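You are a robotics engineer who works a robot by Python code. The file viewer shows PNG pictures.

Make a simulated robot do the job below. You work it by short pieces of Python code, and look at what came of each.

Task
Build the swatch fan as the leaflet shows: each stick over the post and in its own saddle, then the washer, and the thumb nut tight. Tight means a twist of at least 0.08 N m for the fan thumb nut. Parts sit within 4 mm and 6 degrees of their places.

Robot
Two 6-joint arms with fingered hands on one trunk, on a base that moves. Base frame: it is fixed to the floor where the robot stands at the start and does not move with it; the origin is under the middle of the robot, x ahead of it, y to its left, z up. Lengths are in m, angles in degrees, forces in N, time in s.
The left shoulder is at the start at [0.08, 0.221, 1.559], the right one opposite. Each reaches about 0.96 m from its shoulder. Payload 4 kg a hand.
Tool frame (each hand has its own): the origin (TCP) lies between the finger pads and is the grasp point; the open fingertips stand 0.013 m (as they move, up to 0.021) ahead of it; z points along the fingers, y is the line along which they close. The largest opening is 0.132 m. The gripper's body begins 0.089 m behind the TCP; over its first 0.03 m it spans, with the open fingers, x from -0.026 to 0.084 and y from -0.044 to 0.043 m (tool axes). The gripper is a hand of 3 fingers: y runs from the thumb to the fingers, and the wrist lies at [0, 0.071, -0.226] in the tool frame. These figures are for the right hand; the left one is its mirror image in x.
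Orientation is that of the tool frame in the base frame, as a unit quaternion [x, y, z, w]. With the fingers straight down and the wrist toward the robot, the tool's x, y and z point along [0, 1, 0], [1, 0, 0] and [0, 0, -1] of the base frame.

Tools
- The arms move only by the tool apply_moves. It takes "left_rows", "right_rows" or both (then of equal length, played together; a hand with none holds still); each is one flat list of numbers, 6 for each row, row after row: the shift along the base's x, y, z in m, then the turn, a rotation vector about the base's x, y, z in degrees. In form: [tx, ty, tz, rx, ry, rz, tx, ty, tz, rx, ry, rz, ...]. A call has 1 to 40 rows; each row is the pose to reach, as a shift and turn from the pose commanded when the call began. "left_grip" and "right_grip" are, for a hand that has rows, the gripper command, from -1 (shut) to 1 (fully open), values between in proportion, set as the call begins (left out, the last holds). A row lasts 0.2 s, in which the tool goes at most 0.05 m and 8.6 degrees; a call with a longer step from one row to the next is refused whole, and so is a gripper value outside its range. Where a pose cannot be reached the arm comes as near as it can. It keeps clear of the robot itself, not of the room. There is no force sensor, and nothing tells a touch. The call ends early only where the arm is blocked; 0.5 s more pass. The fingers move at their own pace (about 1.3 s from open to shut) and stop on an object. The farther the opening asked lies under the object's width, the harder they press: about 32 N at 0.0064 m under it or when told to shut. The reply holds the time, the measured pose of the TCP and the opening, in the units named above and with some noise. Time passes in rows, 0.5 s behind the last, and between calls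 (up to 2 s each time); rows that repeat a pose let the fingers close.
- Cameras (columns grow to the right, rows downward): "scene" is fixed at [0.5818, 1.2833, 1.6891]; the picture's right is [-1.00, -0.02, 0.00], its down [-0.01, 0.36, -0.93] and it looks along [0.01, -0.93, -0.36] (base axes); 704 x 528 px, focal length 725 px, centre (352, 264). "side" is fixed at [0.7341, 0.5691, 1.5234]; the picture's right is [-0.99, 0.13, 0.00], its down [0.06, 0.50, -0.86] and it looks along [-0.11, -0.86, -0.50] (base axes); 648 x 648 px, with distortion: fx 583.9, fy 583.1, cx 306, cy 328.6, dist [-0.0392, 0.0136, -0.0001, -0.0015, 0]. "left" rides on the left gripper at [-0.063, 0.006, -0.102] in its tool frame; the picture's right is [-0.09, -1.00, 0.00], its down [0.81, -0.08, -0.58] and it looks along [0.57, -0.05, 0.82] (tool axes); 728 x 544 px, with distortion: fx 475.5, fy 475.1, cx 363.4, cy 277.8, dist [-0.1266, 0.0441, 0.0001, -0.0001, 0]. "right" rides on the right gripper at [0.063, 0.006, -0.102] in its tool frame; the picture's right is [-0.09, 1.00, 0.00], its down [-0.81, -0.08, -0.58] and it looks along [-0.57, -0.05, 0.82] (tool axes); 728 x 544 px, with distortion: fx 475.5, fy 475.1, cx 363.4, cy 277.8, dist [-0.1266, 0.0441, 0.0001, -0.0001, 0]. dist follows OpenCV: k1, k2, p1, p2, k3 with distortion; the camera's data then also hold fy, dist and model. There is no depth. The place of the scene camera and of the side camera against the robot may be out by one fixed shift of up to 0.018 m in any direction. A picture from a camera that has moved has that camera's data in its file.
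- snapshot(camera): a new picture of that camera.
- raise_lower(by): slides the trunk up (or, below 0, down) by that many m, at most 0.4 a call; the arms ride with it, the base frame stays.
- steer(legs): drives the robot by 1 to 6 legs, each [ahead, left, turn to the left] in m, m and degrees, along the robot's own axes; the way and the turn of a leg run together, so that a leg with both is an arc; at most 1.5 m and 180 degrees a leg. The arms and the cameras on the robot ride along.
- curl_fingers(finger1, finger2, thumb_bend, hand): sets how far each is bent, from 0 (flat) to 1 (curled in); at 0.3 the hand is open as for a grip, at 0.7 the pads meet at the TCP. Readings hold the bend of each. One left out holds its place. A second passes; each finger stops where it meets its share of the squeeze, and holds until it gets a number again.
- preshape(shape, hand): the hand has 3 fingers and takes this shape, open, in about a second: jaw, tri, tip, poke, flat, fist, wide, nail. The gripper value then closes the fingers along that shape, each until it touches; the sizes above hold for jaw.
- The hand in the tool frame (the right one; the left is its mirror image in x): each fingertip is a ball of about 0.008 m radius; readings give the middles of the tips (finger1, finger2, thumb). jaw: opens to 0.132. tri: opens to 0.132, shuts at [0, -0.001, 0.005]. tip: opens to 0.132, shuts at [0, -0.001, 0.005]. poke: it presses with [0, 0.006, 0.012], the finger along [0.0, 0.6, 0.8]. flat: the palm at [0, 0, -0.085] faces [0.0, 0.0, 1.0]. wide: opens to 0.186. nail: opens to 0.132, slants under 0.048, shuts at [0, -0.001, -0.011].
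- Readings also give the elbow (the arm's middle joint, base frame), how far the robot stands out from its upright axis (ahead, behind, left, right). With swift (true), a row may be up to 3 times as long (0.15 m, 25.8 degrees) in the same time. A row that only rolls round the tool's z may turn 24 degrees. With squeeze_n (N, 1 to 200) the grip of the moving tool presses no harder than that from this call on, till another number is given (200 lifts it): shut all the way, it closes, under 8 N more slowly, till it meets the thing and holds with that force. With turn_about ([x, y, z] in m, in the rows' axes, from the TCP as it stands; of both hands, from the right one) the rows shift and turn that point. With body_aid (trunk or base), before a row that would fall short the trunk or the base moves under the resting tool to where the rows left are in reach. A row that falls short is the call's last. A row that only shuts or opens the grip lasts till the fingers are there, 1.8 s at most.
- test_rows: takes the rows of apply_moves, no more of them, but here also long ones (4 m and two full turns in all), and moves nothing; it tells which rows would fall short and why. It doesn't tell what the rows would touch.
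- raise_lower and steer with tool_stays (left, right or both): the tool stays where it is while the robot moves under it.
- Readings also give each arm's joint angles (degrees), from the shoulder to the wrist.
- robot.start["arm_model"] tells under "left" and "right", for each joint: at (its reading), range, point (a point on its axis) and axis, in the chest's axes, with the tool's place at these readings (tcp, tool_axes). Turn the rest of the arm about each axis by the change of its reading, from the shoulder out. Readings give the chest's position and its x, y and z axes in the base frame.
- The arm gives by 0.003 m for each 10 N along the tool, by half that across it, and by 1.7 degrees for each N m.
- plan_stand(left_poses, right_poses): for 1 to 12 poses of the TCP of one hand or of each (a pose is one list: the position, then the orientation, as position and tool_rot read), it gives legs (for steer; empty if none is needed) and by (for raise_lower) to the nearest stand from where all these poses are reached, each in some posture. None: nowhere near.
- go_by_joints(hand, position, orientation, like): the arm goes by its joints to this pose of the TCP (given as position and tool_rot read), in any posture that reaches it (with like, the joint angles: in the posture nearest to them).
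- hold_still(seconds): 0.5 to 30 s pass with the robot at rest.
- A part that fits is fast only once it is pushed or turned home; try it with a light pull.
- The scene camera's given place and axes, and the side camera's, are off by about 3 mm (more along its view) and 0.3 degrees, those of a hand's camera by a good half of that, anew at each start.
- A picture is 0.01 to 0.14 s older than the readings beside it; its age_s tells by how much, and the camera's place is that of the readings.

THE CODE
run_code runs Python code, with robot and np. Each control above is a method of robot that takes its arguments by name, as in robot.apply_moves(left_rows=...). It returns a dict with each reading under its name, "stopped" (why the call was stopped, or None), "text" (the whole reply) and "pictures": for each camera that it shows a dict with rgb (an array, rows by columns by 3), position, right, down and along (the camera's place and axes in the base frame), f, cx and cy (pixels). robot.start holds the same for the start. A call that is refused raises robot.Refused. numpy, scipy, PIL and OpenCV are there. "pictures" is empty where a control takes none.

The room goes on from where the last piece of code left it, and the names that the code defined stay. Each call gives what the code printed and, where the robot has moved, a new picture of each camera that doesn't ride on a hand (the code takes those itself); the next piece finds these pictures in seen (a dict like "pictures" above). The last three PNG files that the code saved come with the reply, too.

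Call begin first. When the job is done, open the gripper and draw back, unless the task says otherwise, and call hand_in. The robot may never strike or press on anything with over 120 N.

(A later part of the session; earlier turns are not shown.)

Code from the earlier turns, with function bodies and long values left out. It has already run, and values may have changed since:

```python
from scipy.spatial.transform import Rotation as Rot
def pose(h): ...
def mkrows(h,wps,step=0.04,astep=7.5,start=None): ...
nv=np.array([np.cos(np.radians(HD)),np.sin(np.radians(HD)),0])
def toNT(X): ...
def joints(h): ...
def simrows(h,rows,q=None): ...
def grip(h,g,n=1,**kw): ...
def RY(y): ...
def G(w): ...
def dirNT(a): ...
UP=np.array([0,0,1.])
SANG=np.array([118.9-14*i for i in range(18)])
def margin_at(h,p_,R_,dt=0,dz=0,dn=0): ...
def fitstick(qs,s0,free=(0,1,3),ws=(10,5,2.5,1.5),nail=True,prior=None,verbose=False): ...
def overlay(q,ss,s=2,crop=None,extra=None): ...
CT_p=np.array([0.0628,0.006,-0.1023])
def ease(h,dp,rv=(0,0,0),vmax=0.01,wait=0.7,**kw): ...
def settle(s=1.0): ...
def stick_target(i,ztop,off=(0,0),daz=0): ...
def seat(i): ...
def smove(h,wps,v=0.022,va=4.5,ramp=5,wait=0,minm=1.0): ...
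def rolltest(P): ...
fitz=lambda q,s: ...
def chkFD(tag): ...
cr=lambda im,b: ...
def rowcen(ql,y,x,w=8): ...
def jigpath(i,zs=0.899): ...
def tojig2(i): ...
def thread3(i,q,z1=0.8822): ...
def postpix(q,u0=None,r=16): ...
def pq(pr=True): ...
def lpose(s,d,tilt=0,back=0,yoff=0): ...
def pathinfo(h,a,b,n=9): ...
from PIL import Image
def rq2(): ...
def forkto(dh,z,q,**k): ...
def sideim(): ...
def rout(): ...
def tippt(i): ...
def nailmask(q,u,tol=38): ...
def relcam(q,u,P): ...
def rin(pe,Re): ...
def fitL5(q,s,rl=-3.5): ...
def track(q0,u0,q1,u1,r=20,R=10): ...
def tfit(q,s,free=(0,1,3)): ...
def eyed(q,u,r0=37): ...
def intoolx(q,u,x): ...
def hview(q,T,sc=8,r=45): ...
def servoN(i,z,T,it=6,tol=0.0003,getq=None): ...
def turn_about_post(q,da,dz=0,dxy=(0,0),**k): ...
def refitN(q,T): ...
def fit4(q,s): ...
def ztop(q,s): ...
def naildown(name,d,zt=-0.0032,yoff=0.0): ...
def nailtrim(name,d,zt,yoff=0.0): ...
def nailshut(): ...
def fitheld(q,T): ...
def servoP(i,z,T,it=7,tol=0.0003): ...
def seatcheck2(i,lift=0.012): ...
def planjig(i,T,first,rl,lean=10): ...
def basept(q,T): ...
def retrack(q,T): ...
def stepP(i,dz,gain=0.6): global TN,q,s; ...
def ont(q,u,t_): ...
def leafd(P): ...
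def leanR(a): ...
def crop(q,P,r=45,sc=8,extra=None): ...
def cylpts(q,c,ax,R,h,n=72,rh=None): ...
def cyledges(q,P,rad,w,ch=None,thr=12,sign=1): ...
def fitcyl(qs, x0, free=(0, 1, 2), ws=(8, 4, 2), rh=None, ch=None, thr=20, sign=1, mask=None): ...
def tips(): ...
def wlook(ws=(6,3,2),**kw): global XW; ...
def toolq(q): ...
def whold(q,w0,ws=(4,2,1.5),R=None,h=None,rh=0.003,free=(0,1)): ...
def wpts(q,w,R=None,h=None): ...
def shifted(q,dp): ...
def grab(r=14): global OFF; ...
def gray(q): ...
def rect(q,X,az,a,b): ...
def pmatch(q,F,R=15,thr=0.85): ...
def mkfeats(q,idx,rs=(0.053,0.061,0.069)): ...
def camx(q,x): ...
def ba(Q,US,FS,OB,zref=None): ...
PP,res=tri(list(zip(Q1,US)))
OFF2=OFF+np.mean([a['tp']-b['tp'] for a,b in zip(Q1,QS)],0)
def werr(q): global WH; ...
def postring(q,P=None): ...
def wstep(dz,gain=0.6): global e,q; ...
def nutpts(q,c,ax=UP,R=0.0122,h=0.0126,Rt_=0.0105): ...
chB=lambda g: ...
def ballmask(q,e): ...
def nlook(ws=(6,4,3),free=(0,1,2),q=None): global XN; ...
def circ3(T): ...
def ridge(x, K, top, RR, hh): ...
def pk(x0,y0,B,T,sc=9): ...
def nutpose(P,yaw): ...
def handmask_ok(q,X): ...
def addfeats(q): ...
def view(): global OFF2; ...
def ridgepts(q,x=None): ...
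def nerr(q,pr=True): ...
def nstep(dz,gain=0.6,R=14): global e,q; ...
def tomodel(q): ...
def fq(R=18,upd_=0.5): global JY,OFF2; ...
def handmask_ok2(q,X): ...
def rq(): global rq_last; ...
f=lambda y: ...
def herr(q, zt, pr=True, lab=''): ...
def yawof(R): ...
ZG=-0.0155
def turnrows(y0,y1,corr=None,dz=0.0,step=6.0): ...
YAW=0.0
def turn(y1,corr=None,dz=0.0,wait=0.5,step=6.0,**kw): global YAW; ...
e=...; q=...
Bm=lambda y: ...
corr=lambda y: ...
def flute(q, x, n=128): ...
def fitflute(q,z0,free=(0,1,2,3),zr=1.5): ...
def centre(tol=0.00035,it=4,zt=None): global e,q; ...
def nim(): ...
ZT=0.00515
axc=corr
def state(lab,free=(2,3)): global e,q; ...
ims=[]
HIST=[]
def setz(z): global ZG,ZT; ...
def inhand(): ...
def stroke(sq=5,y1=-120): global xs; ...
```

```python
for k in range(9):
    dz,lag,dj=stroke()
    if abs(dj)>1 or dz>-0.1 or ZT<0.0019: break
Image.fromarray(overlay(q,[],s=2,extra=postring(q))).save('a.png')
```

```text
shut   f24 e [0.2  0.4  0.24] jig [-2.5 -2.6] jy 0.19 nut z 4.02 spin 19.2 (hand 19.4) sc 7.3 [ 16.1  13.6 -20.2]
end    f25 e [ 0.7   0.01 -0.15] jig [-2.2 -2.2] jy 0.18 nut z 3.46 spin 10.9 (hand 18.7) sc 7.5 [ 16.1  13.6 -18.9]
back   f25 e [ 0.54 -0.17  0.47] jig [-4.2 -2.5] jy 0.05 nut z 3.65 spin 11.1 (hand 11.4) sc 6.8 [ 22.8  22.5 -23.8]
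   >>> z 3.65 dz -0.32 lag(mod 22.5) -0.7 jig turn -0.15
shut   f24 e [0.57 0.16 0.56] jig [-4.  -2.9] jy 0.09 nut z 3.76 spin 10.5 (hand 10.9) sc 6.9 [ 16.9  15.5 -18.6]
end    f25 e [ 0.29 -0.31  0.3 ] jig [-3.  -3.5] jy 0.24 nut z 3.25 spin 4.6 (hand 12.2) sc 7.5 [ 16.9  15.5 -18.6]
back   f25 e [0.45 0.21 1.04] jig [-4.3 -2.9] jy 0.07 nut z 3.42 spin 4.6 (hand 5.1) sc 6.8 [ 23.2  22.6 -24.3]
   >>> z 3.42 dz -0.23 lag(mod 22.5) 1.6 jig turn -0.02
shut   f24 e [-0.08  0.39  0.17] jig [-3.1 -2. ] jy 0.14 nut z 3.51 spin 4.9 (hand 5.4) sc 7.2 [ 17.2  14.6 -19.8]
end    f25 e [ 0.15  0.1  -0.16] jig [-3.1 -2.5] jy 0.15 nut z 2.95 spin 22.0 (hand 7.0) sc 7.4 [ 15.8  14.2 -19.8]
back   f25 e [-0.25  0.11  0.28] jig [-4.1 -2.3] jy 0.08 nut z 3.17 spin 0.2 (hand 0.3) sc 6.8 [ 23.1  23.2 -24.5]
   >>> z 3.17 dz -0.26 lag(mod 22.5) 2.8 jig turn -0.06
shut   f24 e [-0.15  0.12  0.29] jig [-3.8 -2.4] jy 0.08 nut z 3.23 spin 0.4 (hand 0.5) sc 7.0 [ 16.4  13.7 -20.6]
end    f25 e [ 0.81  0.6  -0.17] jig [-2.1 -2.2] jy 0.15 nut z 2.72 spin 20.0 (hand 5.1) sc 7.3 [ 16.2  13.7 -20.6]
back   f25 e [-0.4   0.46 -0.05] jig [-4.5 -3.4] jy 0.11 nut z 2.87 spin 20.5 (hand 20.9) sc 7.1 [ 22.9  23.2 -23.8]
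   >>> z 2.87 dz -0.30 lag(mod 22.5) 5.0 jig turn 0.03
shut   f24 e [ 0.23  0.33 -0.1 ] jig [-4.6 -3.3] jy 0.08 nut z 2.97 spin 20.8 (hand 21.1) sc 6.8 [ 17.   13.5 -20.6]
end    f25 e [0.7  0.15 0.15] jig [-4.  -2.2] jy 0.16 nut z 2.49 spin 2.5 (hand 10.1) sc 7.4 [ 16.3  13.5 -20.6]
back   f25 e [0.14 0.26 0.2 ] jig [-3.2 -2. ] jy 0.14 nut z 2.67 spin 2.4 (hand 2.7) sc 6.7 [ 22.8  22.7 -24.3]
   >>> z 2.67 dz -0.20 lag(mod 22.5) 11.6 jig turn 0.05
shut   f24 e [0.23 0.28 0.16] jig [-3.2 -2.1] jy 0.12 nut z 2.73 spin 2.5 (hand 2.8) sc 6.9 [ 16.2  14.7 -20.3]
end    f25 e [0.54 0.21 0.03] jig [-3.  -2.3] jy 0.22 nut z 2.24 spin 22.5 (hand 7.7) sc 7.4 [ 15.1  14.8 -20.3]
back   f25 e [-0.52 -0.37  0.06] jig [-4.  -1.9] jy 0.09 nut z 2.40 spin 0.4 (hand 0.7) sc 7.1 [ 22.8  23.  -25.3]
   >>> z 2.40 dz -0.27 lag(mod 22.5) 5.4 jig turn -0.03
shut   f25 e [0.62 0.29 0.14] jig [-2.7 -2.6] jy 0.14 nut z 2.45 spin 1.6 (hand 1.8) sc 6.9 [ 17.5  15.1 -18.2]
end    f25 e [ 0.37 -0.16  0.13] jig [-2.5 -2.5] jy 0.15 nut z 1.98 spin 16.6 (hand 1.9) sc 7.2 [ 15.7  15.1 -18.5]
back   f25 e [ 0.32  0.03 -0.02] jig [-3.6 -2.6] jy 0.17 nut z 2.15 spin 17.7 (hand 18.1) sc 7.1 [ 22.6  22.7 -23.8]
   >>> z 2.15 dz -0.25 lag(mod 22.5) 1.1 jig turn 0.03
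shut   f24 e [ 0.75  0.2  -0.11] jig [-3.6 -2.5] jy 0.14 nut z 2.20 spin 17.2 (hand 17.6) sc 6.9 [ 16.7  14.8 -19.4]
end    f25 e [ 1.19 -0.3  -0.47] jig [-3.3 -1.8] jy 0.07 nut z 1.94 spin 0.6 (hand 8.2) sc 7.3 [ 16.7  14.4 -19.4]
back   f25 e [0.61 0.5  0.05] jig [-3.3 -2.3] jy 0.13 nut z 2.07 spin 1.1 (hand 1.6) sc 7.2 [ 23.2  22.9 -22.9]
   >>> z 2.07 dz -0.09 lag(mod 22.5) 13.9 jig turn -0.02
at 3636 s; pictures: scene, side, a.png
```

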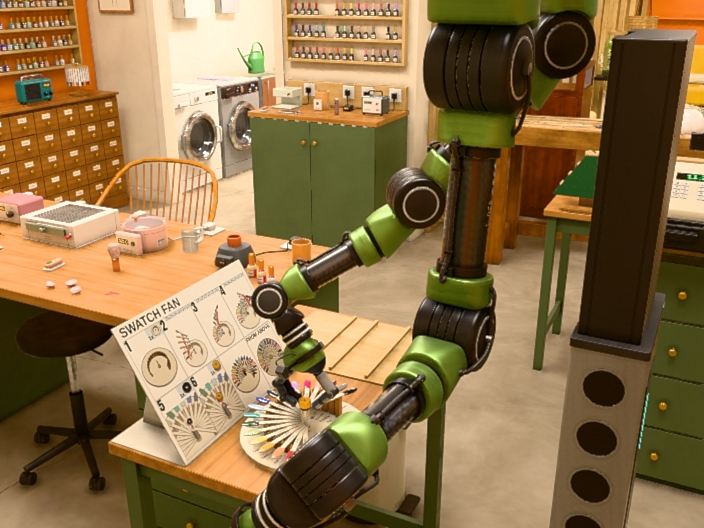

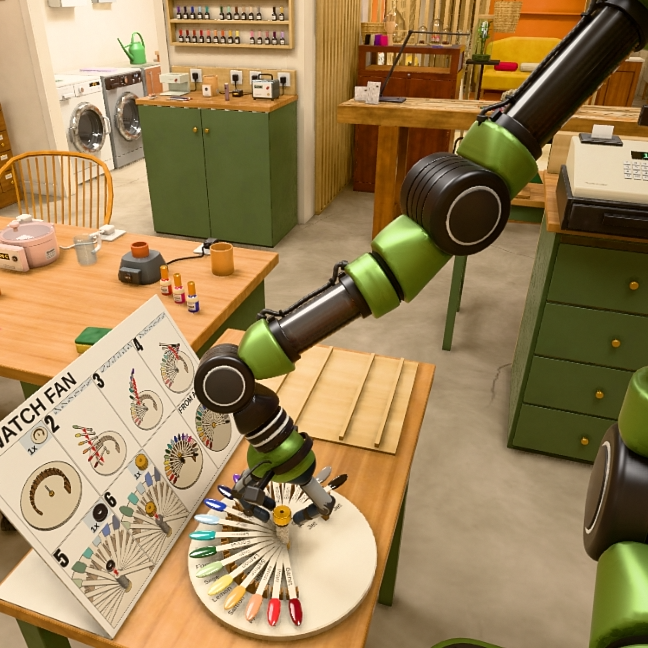

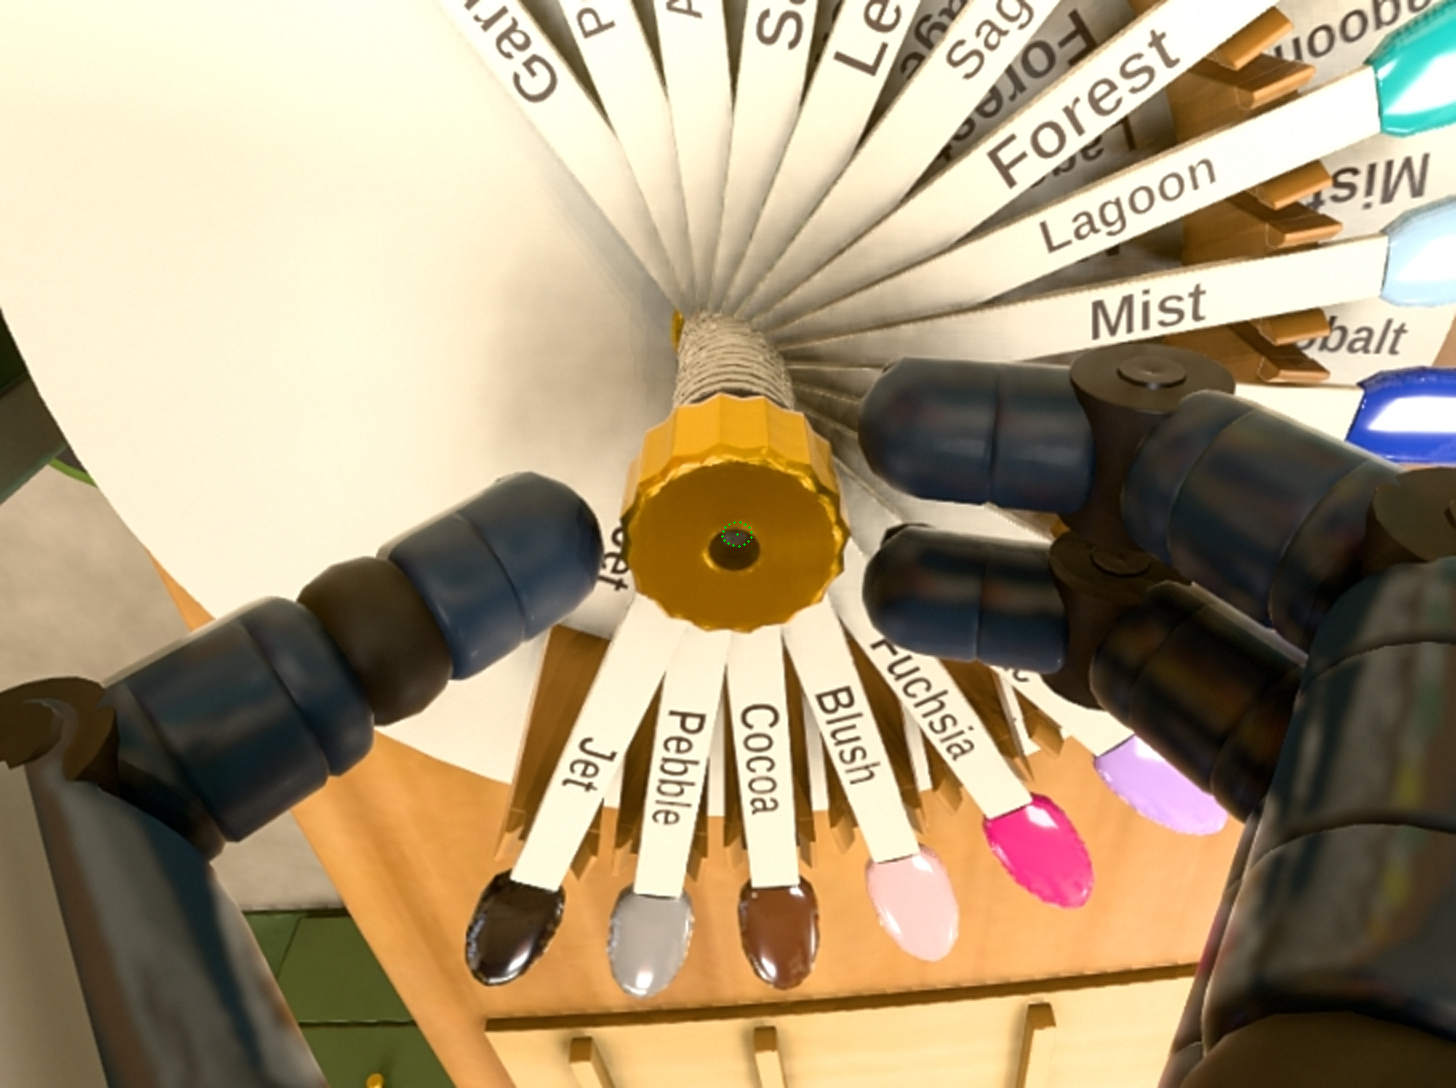

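```python
def probe(sq,ys,dz0=0.0):
    k=centre(tol=0.0004,it=3);a0=state('open');j0=q['jy']
    grip('right',-1,n=3,squeeze_n=sq);settle(0.6)
    a=state('shut');tot=0;prev=a[3]
    T=np.array(tips());assert T[0,1]>10 and T[1,1]>10 and T[2,1]<-16,'grip odd'
    for i_,y in enumerate(ys):
        turn(y,axc,dz=dz0 if i_==0 else 0,wait=0.5);b=state(str(y));d=(b[3]-prev+16)%22.5-16;tot+=d;prev=b[3]
        print('      nut turned %.1f (total %.1f), jig %.2f, hand yaw vs cmd %.2f'%(d,tot,q['jy']-j0,yawof(Rot.from_matrix(q['TR']))+q['jy']-y))
        if abs(q['jy']-j0)>1.5: break
    return tot
probe(8,(-8,-16,-24,-32,-40))
Image.fromarray(overlay(q,[],s=2,extra=postring(q))).save('a.png')
```

```text
open   f25 e [ 0.09 -0.34 -0.  ] jig [-4.5 -2.8] jy 0.07 nut z 2.08 spin 1.5 (hand 1.9) sc 6.6 [ 23.2  22.9 -22.9]
shut   f25 e [ 0.4  -0.02  0.52] jig [-4.9 -2.4] jy 0.03 nut z 2.13 spin 2.2 (hand 2.7) sc 7.1 [ 16.   15.  -19.1]
-8     f22 e [ 0.5  -0.01  0.45] jig [-3.2 -3.3] jy 0.21 nut z 2.15 spin 0.3 (hand 8.3) sc 7.0 [ 16.   15.  -19.1]
      nut turned -1.9 (total -1.9), jig 0.14, hand yaw vs cmd 0.27
-16    f25 e [0.43 0.14 0.01] jig [-4. -2.] jy 0.21 nut z 2.30 spin 18.4 (hand 11.9) sc 6.7 [ 16.   14.6 -19.1]
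      nut turned -4.5 (total -6.3), jig 0.14, hand yaw vs cmd 0.17
-24    f21 e [ 0.29 -0.74 -0.04] jig [-4.9 -2.2] jy 0.23 nut z 2.22 spin 14.5 (hand 16.2) sc 7.1 [ 16.   14.8 -19.1]
      nut turned -3.8 (total -10.1), jig 0.17, hand yaw vs cmd 0.10
-32    f23 e [ 0.33 -0.35 -0.35] jig [-3.  -2.4] jy 0.17 nut z 2.35 spin 15.7 (hand 2.9) sc 6.7 [ 16.   14.8 -19.1]
      nut turned 1.2 (total -9.0), jig 0.10, hand yaw vs cmd -0.00
-40    f21 e [ 0.21 -0.32 -0.37] jig [-3.5 -1.6] jy 0.09 nut z 2.50 spin 15.5 (hand 10.6) sc 6.5 [ 14.5  14.8 -19.1]
      nut turned -0.2 (total -9.2), jig 0.02, hand yaw vs cmd -0.01
at 3647 s; pictures: scene, side, a.png
```

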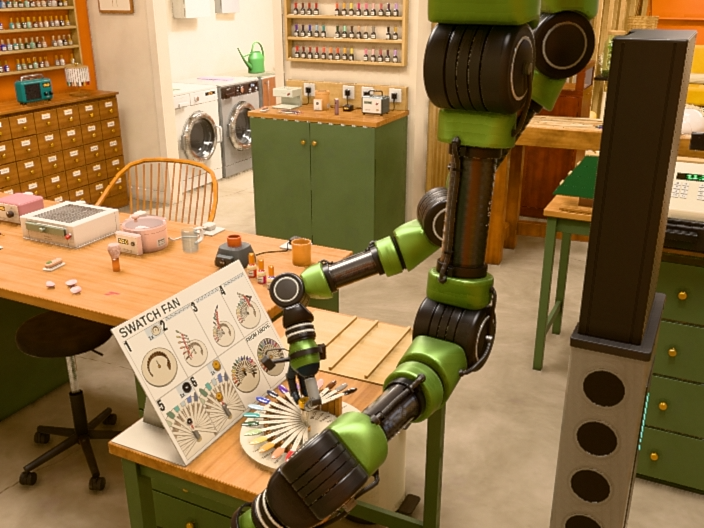

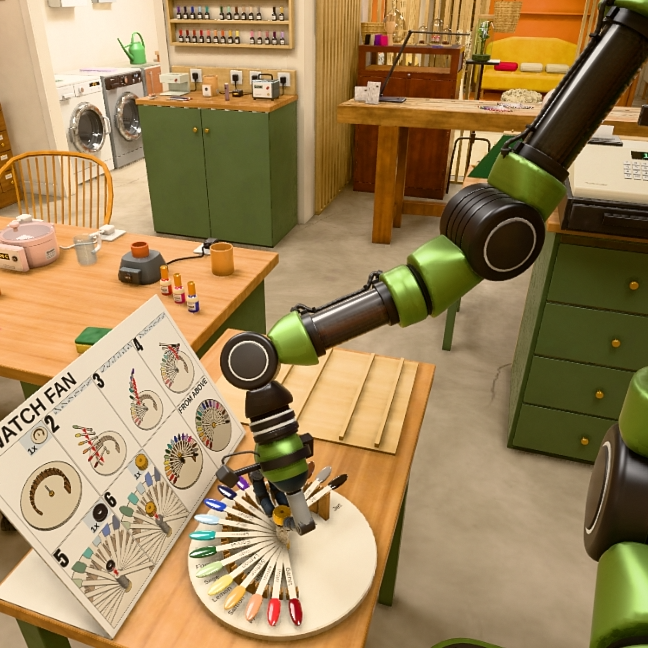

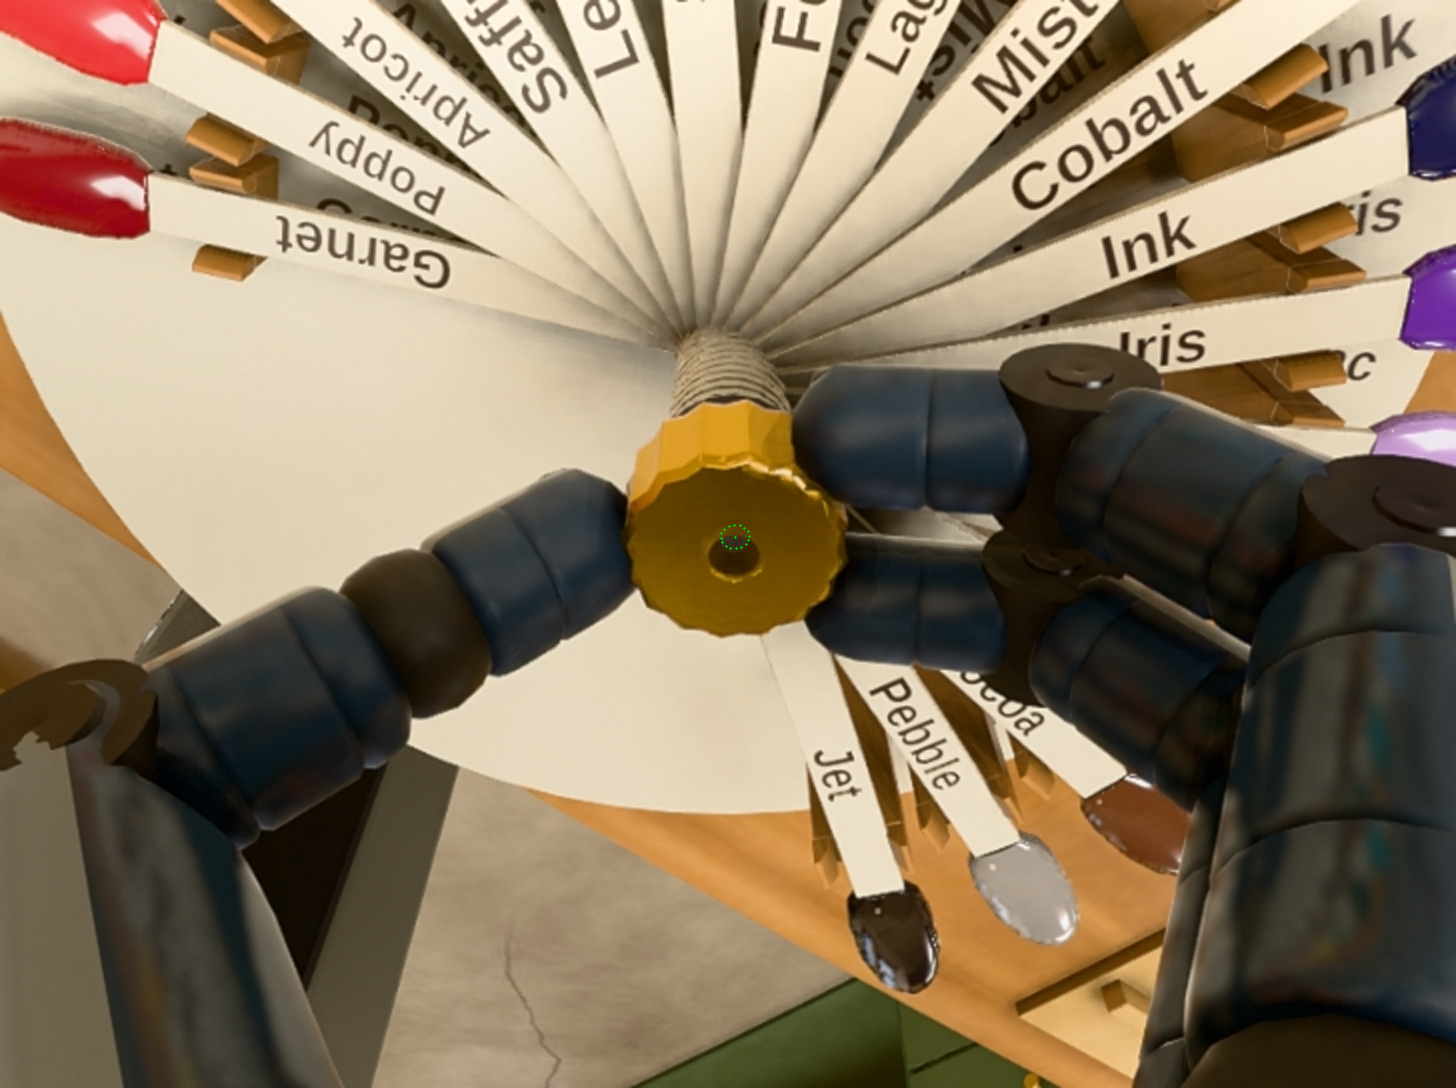

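```python
grip('right',G(0.030),n=2,squeeze_n=8);settle(0.2)
turn(0,axc,wait=0.5);x=state('back');setz(x[2])
ZG=-0.0142;centre(tol=0.0004,it=3);state('open');z0=q['tp'][2];print('tcp z',z0)
grip('right',-1,n=3,squeeze_n=8);settle(0.6);state('shut');print('dz %.2f'%((q['tp'][2]-z0)*1000),tips())
cmd=0
for k in range(5):
    ease('right',-UP*0.001,wait=0.4,vmax=0.002);cmd+=1.0;q=fq(R=16,upd_=0);act=(z0-q['tp'][2])*1000
    print('cmd %.1f actual %.2f give %.2f -> %.1f N'%(cmd,act,cmd-act,(cmd-act)/0.3),tips())
    if act>2.4: break
ease('right',UP*(cmd-act)*1e-3,wait=0.4,vmax=0.002);q=fq(R=16,upd_=0);print('after relief',(z0-q['tp'][2])*1000)
grip('right',G(0.030),n=2,squeeze_n=8);settle(0.3);x=state('open');print((z0-q['tp'][2])*1000)
```

```text
back   f25 e [ 0.19 -0.   -0.02] jig [-4.4 -2.4] jy 0.14 nut z 2.04 spin 15.0 (hand 15.2) sc 6.7 [ 21.4  23.2 -24.9]
open   f25 e [-0.18 -0.01  0.32] jig [-4.2 -2.9] jy 0.07 nut z 2.05 spin 15.0 (hand 15.2) sc 6.7 [ 21.4  23.2 -24.9]
tcp z 0.8726175131764671
shut   f24 e [-0.38  0.29  0.08] jig [-4.1 -2.9] jy 0.07 nut z 2.15 spin 15.4 (hand 15.6) sc 7.1 [ 14.9  14.1 -20.3]
dz 0.25 [[11.6, 14.9, -10.8], [-11.8, 14.1, -10.8], [-0.2, -20.3, -11.1]]
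cmd 1.0 actual 0.44 give 0.56 -> 1.9 N [[11.6, 14.9, -10.8], [-11.4, 13.1, -11.0], [-0.2, -20.3, -11.1]]
cmd 2.0 actual 0.91 give 1.09 -> 3.6 N [[11.6, 14.9, -10.8], [-11.3, 12.9, -11.4], [-0.2, -20.3, -11.1]]
cmd 3.0 actual 1.12 give 1.88 -> 6.3 N [[11.6, 14.9, -10.8], [-11.3, 12.9, -11.4], [-0.2, -20.3, -11.1]]
cmd 4.0 actual 1.96 give 2.04 -> 6.8 N [[11.6, 14.9, -10.8], [-11.3, 12.9, -11.4], [-0.2, -20.3, -11.1]]
cmd 5.0 actual 2.86 give 2.14 -> 7.1 N [[12.0, 14.2, -11.3], [-11.3, 12.9, -11.4], [-0.2, -20.3, -11.1]]
after relief 2.0579046930597755
open   f26 e [-0.89  0.04  3.17] jig [-3.2 -2.4] jy 0.18 nut z 2.01 spin 15.2 (hand 15.4) sc 7.2 [ 22.8  23.4 -23.6]
2.845536770557655
at 3665 s; pictures: scene, side
```

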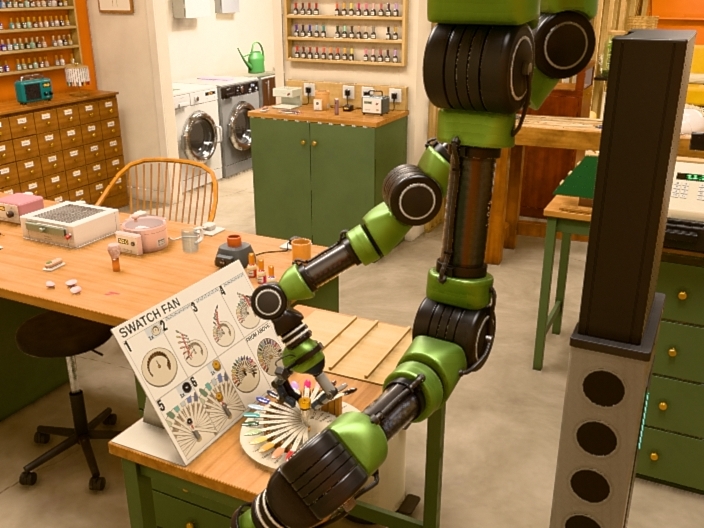

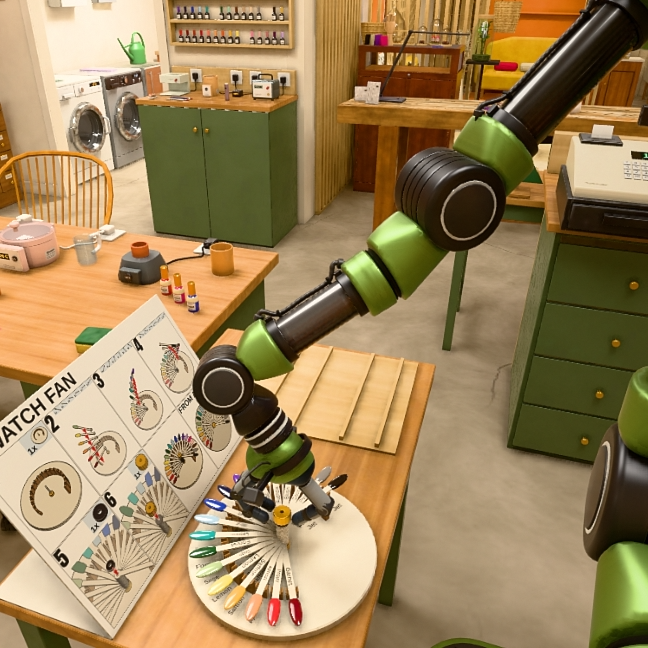

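```python
setz(2.03);ease('right',UP*0.002,wait=0.4,vmax=0.002)
tot=probe(15,(-7,-14,-21,-28,-35,-42))
Image.fromarray(overlay(q,[],s=2,extra=postring(q))).save('a.png')
```

```text
open   f25 e [-0.39  0.08 -0.38] jig [-2.7 -2.9] jy 0.17 nut z 2.09 spin 15.5 (hand 15.7) sc 6.5 [ 22.8  23.4 -23.6]
shut   f24 e [-0.43 -0.15 -0.  ] jig [-2.7 -3. ] jy 0.17 nut z 2.11 spin 15.5 (hand 15.7) sc 7.0 [ 14.8  13.2 -20. ]
-7     f22 e [-0.53 -0.26  0.19] jig [-3.7 -2.6] jy 0.24 nut z 2.11 spin 15.6 (hand 0.3) sc 7.2 [ 14.6  13.2 -19.1]
      nut turned 0.1 (total 0.1), jig 0.07, hand yaw vs cmd 0.04
-14    f25 e [-0.42 -0.11  0.16] jig [-3.  -3.2] jy 0.18 nut z 2.22 spin 14.0 (hand 5.5) sc 6.6 [ 14.6  13.2 -19.1]
      nut turned -1.5 (total -1.4), jig 0.01, hand yaw vs cmd 0.26
-21    f21 e [-0.5   0.19 -0.03] jig [-3.4 -3.1] jy 0.24 nut z 2.27 spin 8.7 (hand 7.1) sc 7.0 [ 14.6  12.6 -18.9]
      nut turned -5.3 (total -6.7), jig 0.07, hand yaw vs cmd 0.42
-28    f22 e [-0.41  0.12 -0.1 ] jig [-3.1 -2.1] jy 0.18 nut z 2.29 spin 6.4 (hand 11.5) sc 6.7 [ 14.6  12.6 -19. ]
      nut turned -2.4 (total -9.1), jig 0.01, hand yaw vs cmd 0.52
-35    f24 e [-0.99 -0.7  -0.31] jig [-3.5 -2.8] jy 0.17 nut z 2.30 spin 7.3 (hand 19.6) sc 6.7 [ 12.5  13.2 -20.4]
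      nut turned 0.9 (total -8.2), jig 0.00, hand yaw vs cmd 0.35
-42    f22 e [-1.69 -1.23 -0.19] jig [-2.8 -2.2] jy -0.00 nut z 2.58 spin 7.4 (hand 4.4) sc 6.8 [ 11.8  14.1 -19.5]
      nut turned 0.1 (total -8.1), jig -0.17, hand yaw vs cmd -0.01
at 3683 s; pictures: scene, side, a.png
```

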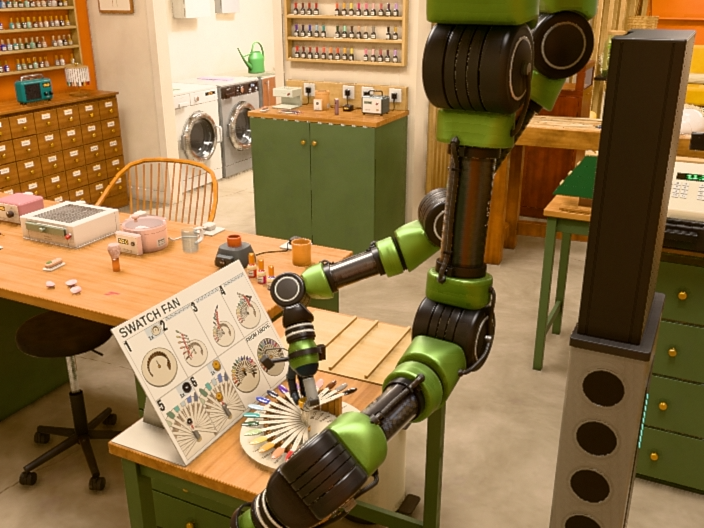

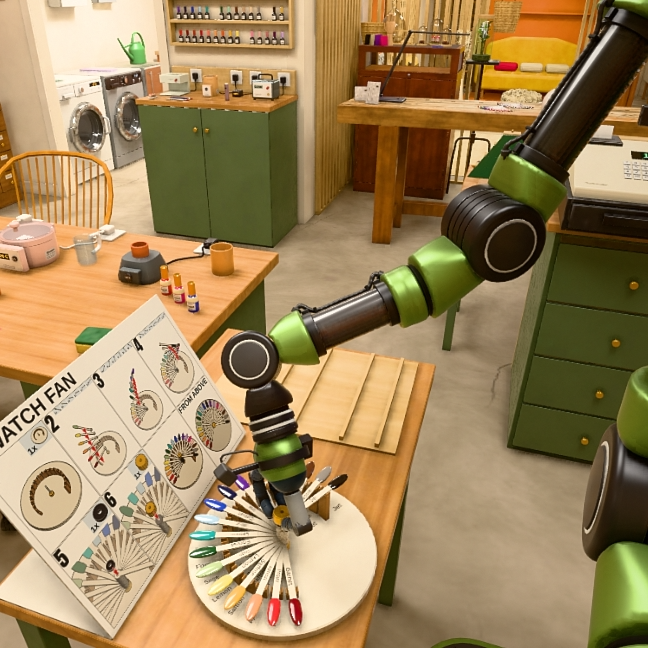

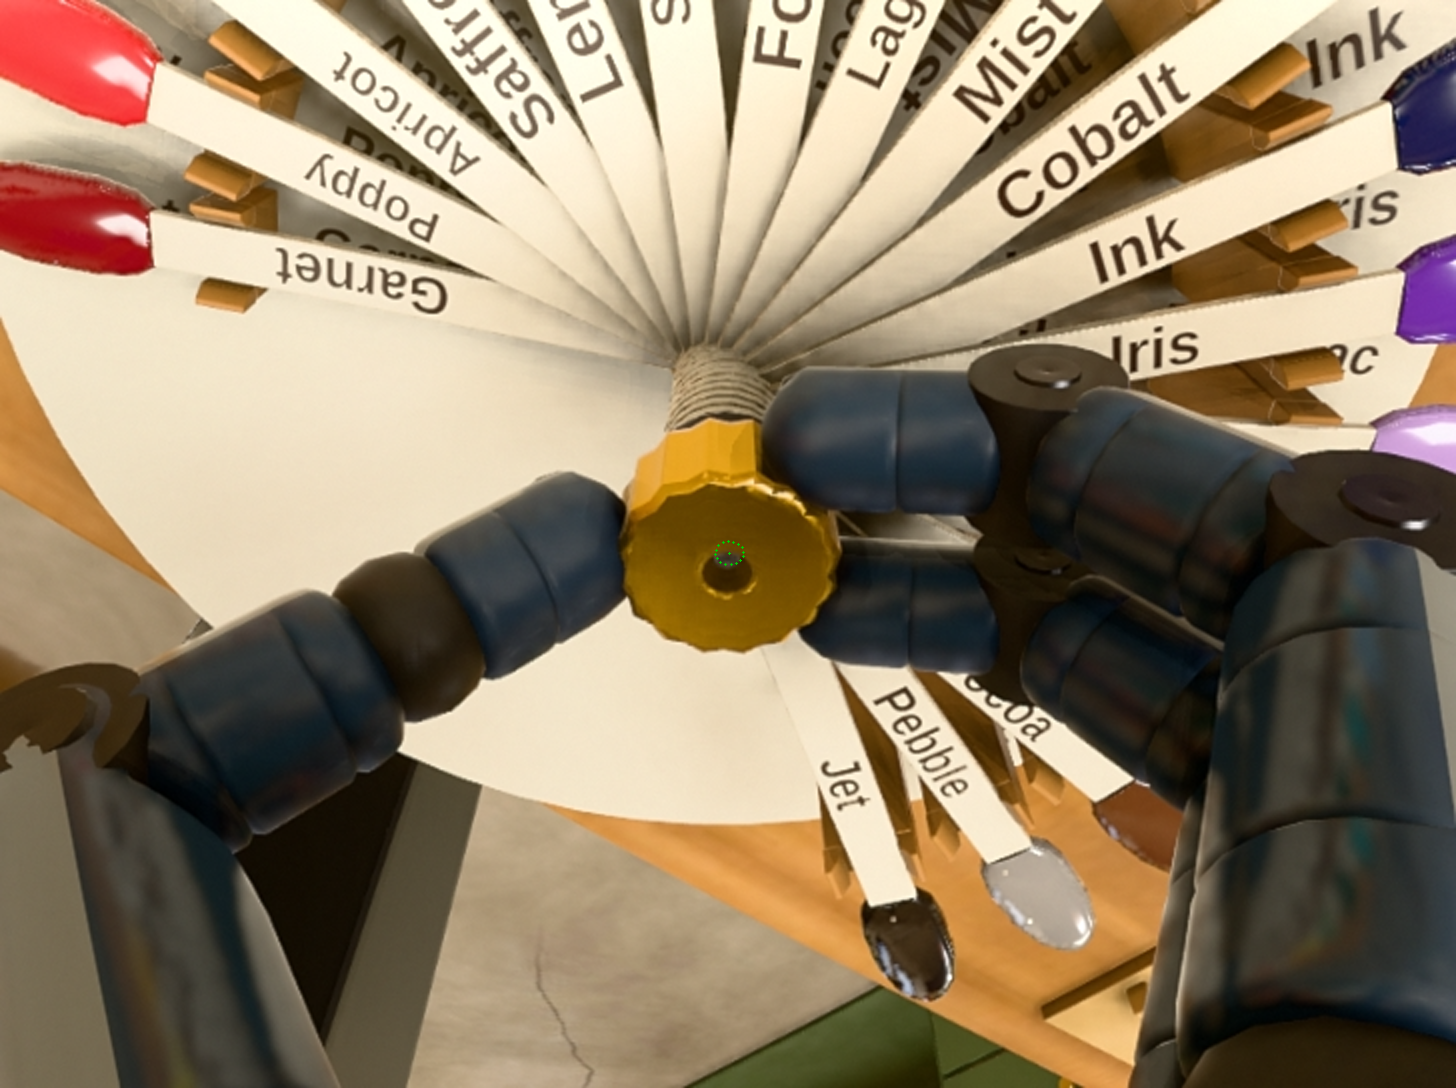

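```python
grip('right',G(0.030),n=2,squeeze_n=15);settle(0.3);state('open');print('yaw vs cmd open',yawof(Rot.from_matrix(q['TR']))+q['jy']-YAW)
def hy(): 
    return np.mean([yawof(rq()['TR'] if False else Rot.from_matrix(rq()['TR'])) for _ in range(1)])-YAW
turn(0,axc,wait=0.5);state('back')
# baseline: the same steps with open fingers
base=[]
for y in(-7,-14,-21,-28):
    turn(y,axc,wait=0.5);q=fq(R=16,upd_=0);base.append(yawof(Rot.from_matrix(q['TR']))-y)
print('open-hand yaw offsets',np.round(base,2))
turn(0,axc,wait=0.5);centre(tol=0.0004,it=3);a=state('open');j0=q['jy']
grip('right',-1,n=3,squeeze_n=22);settle(0.6);a=state('shut');prev=a[3];tot=0
for k,y in enumerate((-7,-14,-21,-28)):
    turn(y,axc,wait=0.3);b=state(str(y));d=(b[3]-prev+16)%22.5-16;tot+=d;prev=b[3]
    print('      nut turned %.1f (total %.1f), jig %.2f, wrist give %.2f deg'%(d,tot,q['jy']-j0,yawof(Rot.from_matrix(q['TR']))-y-np.mean(base)))
    if abs(q['jy']-j0)>1.0 or tot<-9 or np.linalg.norm(e[:2])>0.0015: break
y_a=yawof(Rot.from_matrix(q['TR']))
grip('right',G(0.030),n=2,squeeze_n=22);settle(0.3);b=state('open');print('spring back',yawof(Rot.from_matrix(q['TR']))-y_a)
```

```text
open   f23 e [ 0.11  0.09 -0.68] jig [-4.4 -3.3] jy -0.08 nut z 2.67 spin 7.0 (hand 4.2) sc 6.6 [ 22.9  23.7 -23.4]
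yaw vs cmd open -0.29364433969023906
back   f25 e [-0.04 -0.71  0.21] jig [-3.6 -2.1] jy 0.11 nut z 1.98 spin 6.7 (hand 7.0) sc 6.8 [ 22.9  23.7 -23.4]
open-hand yaw offsets [-0.07 -0.12 -0.1  -0.2 ]
open   f25 e [-0.07  0.16 -0.4 ] jig [-3.7 -2.3] jy 0.07 nut z 2.01 spin 6.4 (hand 6.6) sc 6.7 [ 22.9  23.7 -23.4]
shut   f24 e [-0.01  0.56  0.22] jig [-4.3 -2.2] jy 0.15 nut z 2.08 spin 7.3 (hand 7.5) sc 7.5 [ 15.4  12.1 -19.1]
-7     f21 e [-0.13  0.53  0.02] jig [-4.3 -1.4] jy 0.16 nut z 2.10 spin 6.5 (hand 13.7) sc 6.9 [ 15.4  12.1 -19.1]
      nut turned -0.8 (total -0.8), jig 0.10, wrist give -0.08 deg
-14    f25 e [-0.46 -0.44 -0.04] jig [-3.8 -1.6] jy 0.12 nut z 2.22 spin 6.7 (hand 20.6) sc 7.4 [ 14.3  12.8 -19.1]
      nut turned 0.2 (total -0.6), jig 0.05, wrist give 0.30 deg
-21    f21 e [-0.11  0.02 -0.18] jig [-4.7 -1.9] jy 0.17 nut z 2.20 spin 7.3 (hand 5.7) sc 7.0 [ 14.3  12.8 -19.1]
      nut turned 0.6 (total -0.0), jig 0.11, wrist give 0.23 deg
-28    f22 e [-0.06 -0.02 -0.33] jig [-4.9 -2.7] jy 0.15 nut z 2.28 spin 6.8 (hand 11.8) sc 7.0 [ 14.3  12.8 -19.1]
      nut turned -0.5 (total -0.5), jig 0.09, wrist give 0.60 deg
open   f24 e [ 0.19  0.17 -0.78] jig [-4.2 -2.8] jy 0.25 nut z 2.30 spin 6.5 (hand 11.9) sc 7.2 [ 22.8  23.2 -23.8]
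spring back -0.46152255313766943
at 3708 s; pictures: scene, side
```

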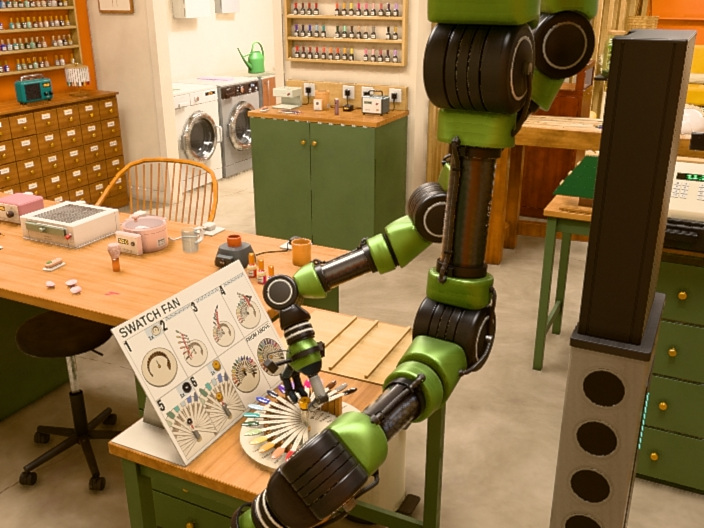

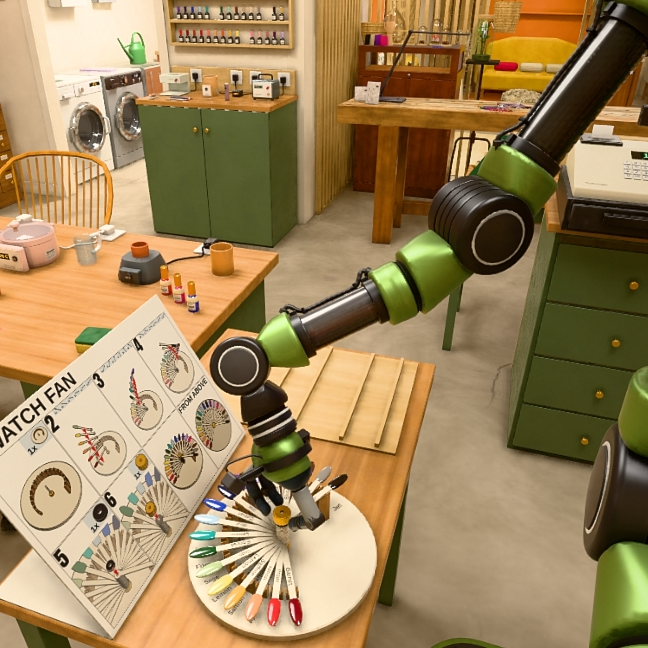

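```python
grip('right',G(0.036),n=2,squeeze_n=10);settle(0.2)
ease('right',UP*0.03,wait=0.3,vmax=0.005)
PR=PP-OFF2;print(toNT(PR))
def lookpose(az,pitch,dist,z):
    R=RY(az-90);R=Rot.from_rotvec(dirNT(az+90)*np.radians(pitch))*R
    p=PR+dirNT(az)*dist;p[2]=z;return p,R
p0,R0=pose('right')
for az in(90,110,130,150,180):
    p_,R_=lookpose(az,48,0.05,0.888);cam=p_+R_.apply(CT_p)
    wps=[lookpose(75,10,0.0,0.915),lookpose((75+az)/2,30,0.03,0.91),lookpose(az,48,0.05,0.905),(p_,R_)]
    print(az,toNT(cam-PR).round(3),toNT(p_+R_.apply([0,0.071,-0.226])).round(3),round(float(margin_at('right',p_,R_)[0])),round(simrows('right',mkrows('right',wps,0.02,4,start=(p0,R0)))[0],1))
```

```text
[0.6207 0.3074 0.8848]
90 [0.006 0.168 0.025] [0.692 0.525 1.039] -99 -99
110 [-0.052  0.16   0.025] [0.613 0.536 1.039] -99 -99
130 [-0.103  0.133  0.025] [0.535 0.52  1.039] -99 -99
150 [-0.143  0.089  0.025] [0.467 0.478 1.039] -99 -99
180 [-0.168  0.006  0.025] [0.403 0.378 1.039] 17 -261.6
at 3712 s; pictures: scene, side
```

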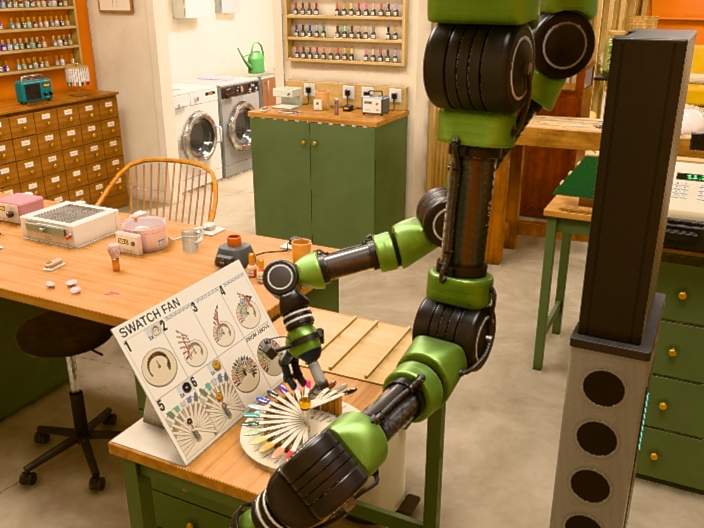

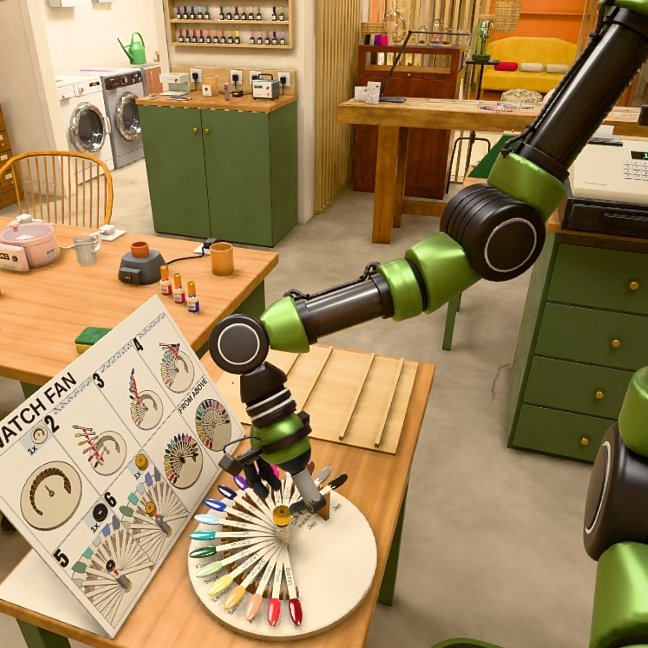

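```python
p0,R0=pose('right')
smove('right',[(PR+UP*0.04,RY(-60)),(PR+UP*0.075+nv*0.04,RY(-90))],v=0.02,va=6,wait=0.8)
q=fq(R=30,upd_=0.5);print(q['nf'],q['res'],q['x'].round(2),joints('right'))
qs1=q;Image.fromarray(overlay(q,[],s=2)).save('a.png')
smove('right',[(PR+UP*0.065+nv*0.075,RY(-90))],v=0.02,va=6,wait=0.8)
q=fq(R=30,upd_=0.5);print(q['nf'],q['res'],q['x'].round(2),joints('right'),leafd(q['position']))
qs2=q;Image.fromarray(overlay(q,[],s=2)).save('b.png')
for j in range(18):
    t0=stick_target(j,seat(j)+0.0024)
    s_,i_=fitstick([qs1,qs2],t0,free=(3,4),ws=(5,3,1.5));print(j,'az err %.1f pitch %.1f'%(s_[3]-SANG[j],s_[4]),i_['n'],i_['mad'])
```

```text
43 0.18759861915390275 [-0.12 -1.13 -0.68  0.16 -0.02  0.24] [-30.4  14.    0.   76.7  35.6 -71.4 114.7]
25 0.05905738805870442 [-0.06 -0.83  0.73  0.02  0.04 -0.07] [-28.2  19.2   0.   67.6  37.5 -69.4 110. ] 0.13918335189924178
0 az err -0.1 pitch 1.4 [11, 27, 60, 1] 0.29
1 az err -0.0 pitch 0.3 [17, 26, 64, 10] 0.3
2 az err 0.5 pitch 0.0 [13, 18, 59, 10] 0.23
3 az err 0.2 pitch 0.1 [12, 15, 86, 20] 0.21
4 az err 1.3 pitch -0.8 [14, 13, 96, 20] 0.3
5 az err 0.8 pitch -0.7 [9, 4, 101, 19] 0.3
6 az err -0.3 pitch 0.1 [11, 9, 101, 10] 0.3
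7 az err -0.4 pitch 0.8 [7, 16, 102, 0] 0.32
8 az err -0.3 pitch 1.1 [4, 5, 112, 0] 0.28
9 az err 0.2 pitch 3.7 [3, 8, 129, 0] 0.27
10 az err 0.7 pitch 4.2 [2, 11, 131, 0] 0.16
11 az err 1.5 pitch 3.8 [1, 14, 133, 0] 0.23
12 az err 1.9 pitch 3.5 [1, 8, 112, 9] 0.28
13 az err 0.8 pitch 0.3 [0, 15, 95, 14] 0.36
14 az err 0.7 pitch 0.2 [1, 6, 95, 10] 0.55
15 az err 1.4 pitch 1.0 [10, 2, 43, 0] 0.38
16 az err 3.2 pitch 4.0 [4, 1, 24, 0] 0.21
17 az err 3.3 pitch 5.0 [8, 9, 57, 0] 0.31
at 3719 s; pictures: scene, side, a.png, b.png
```

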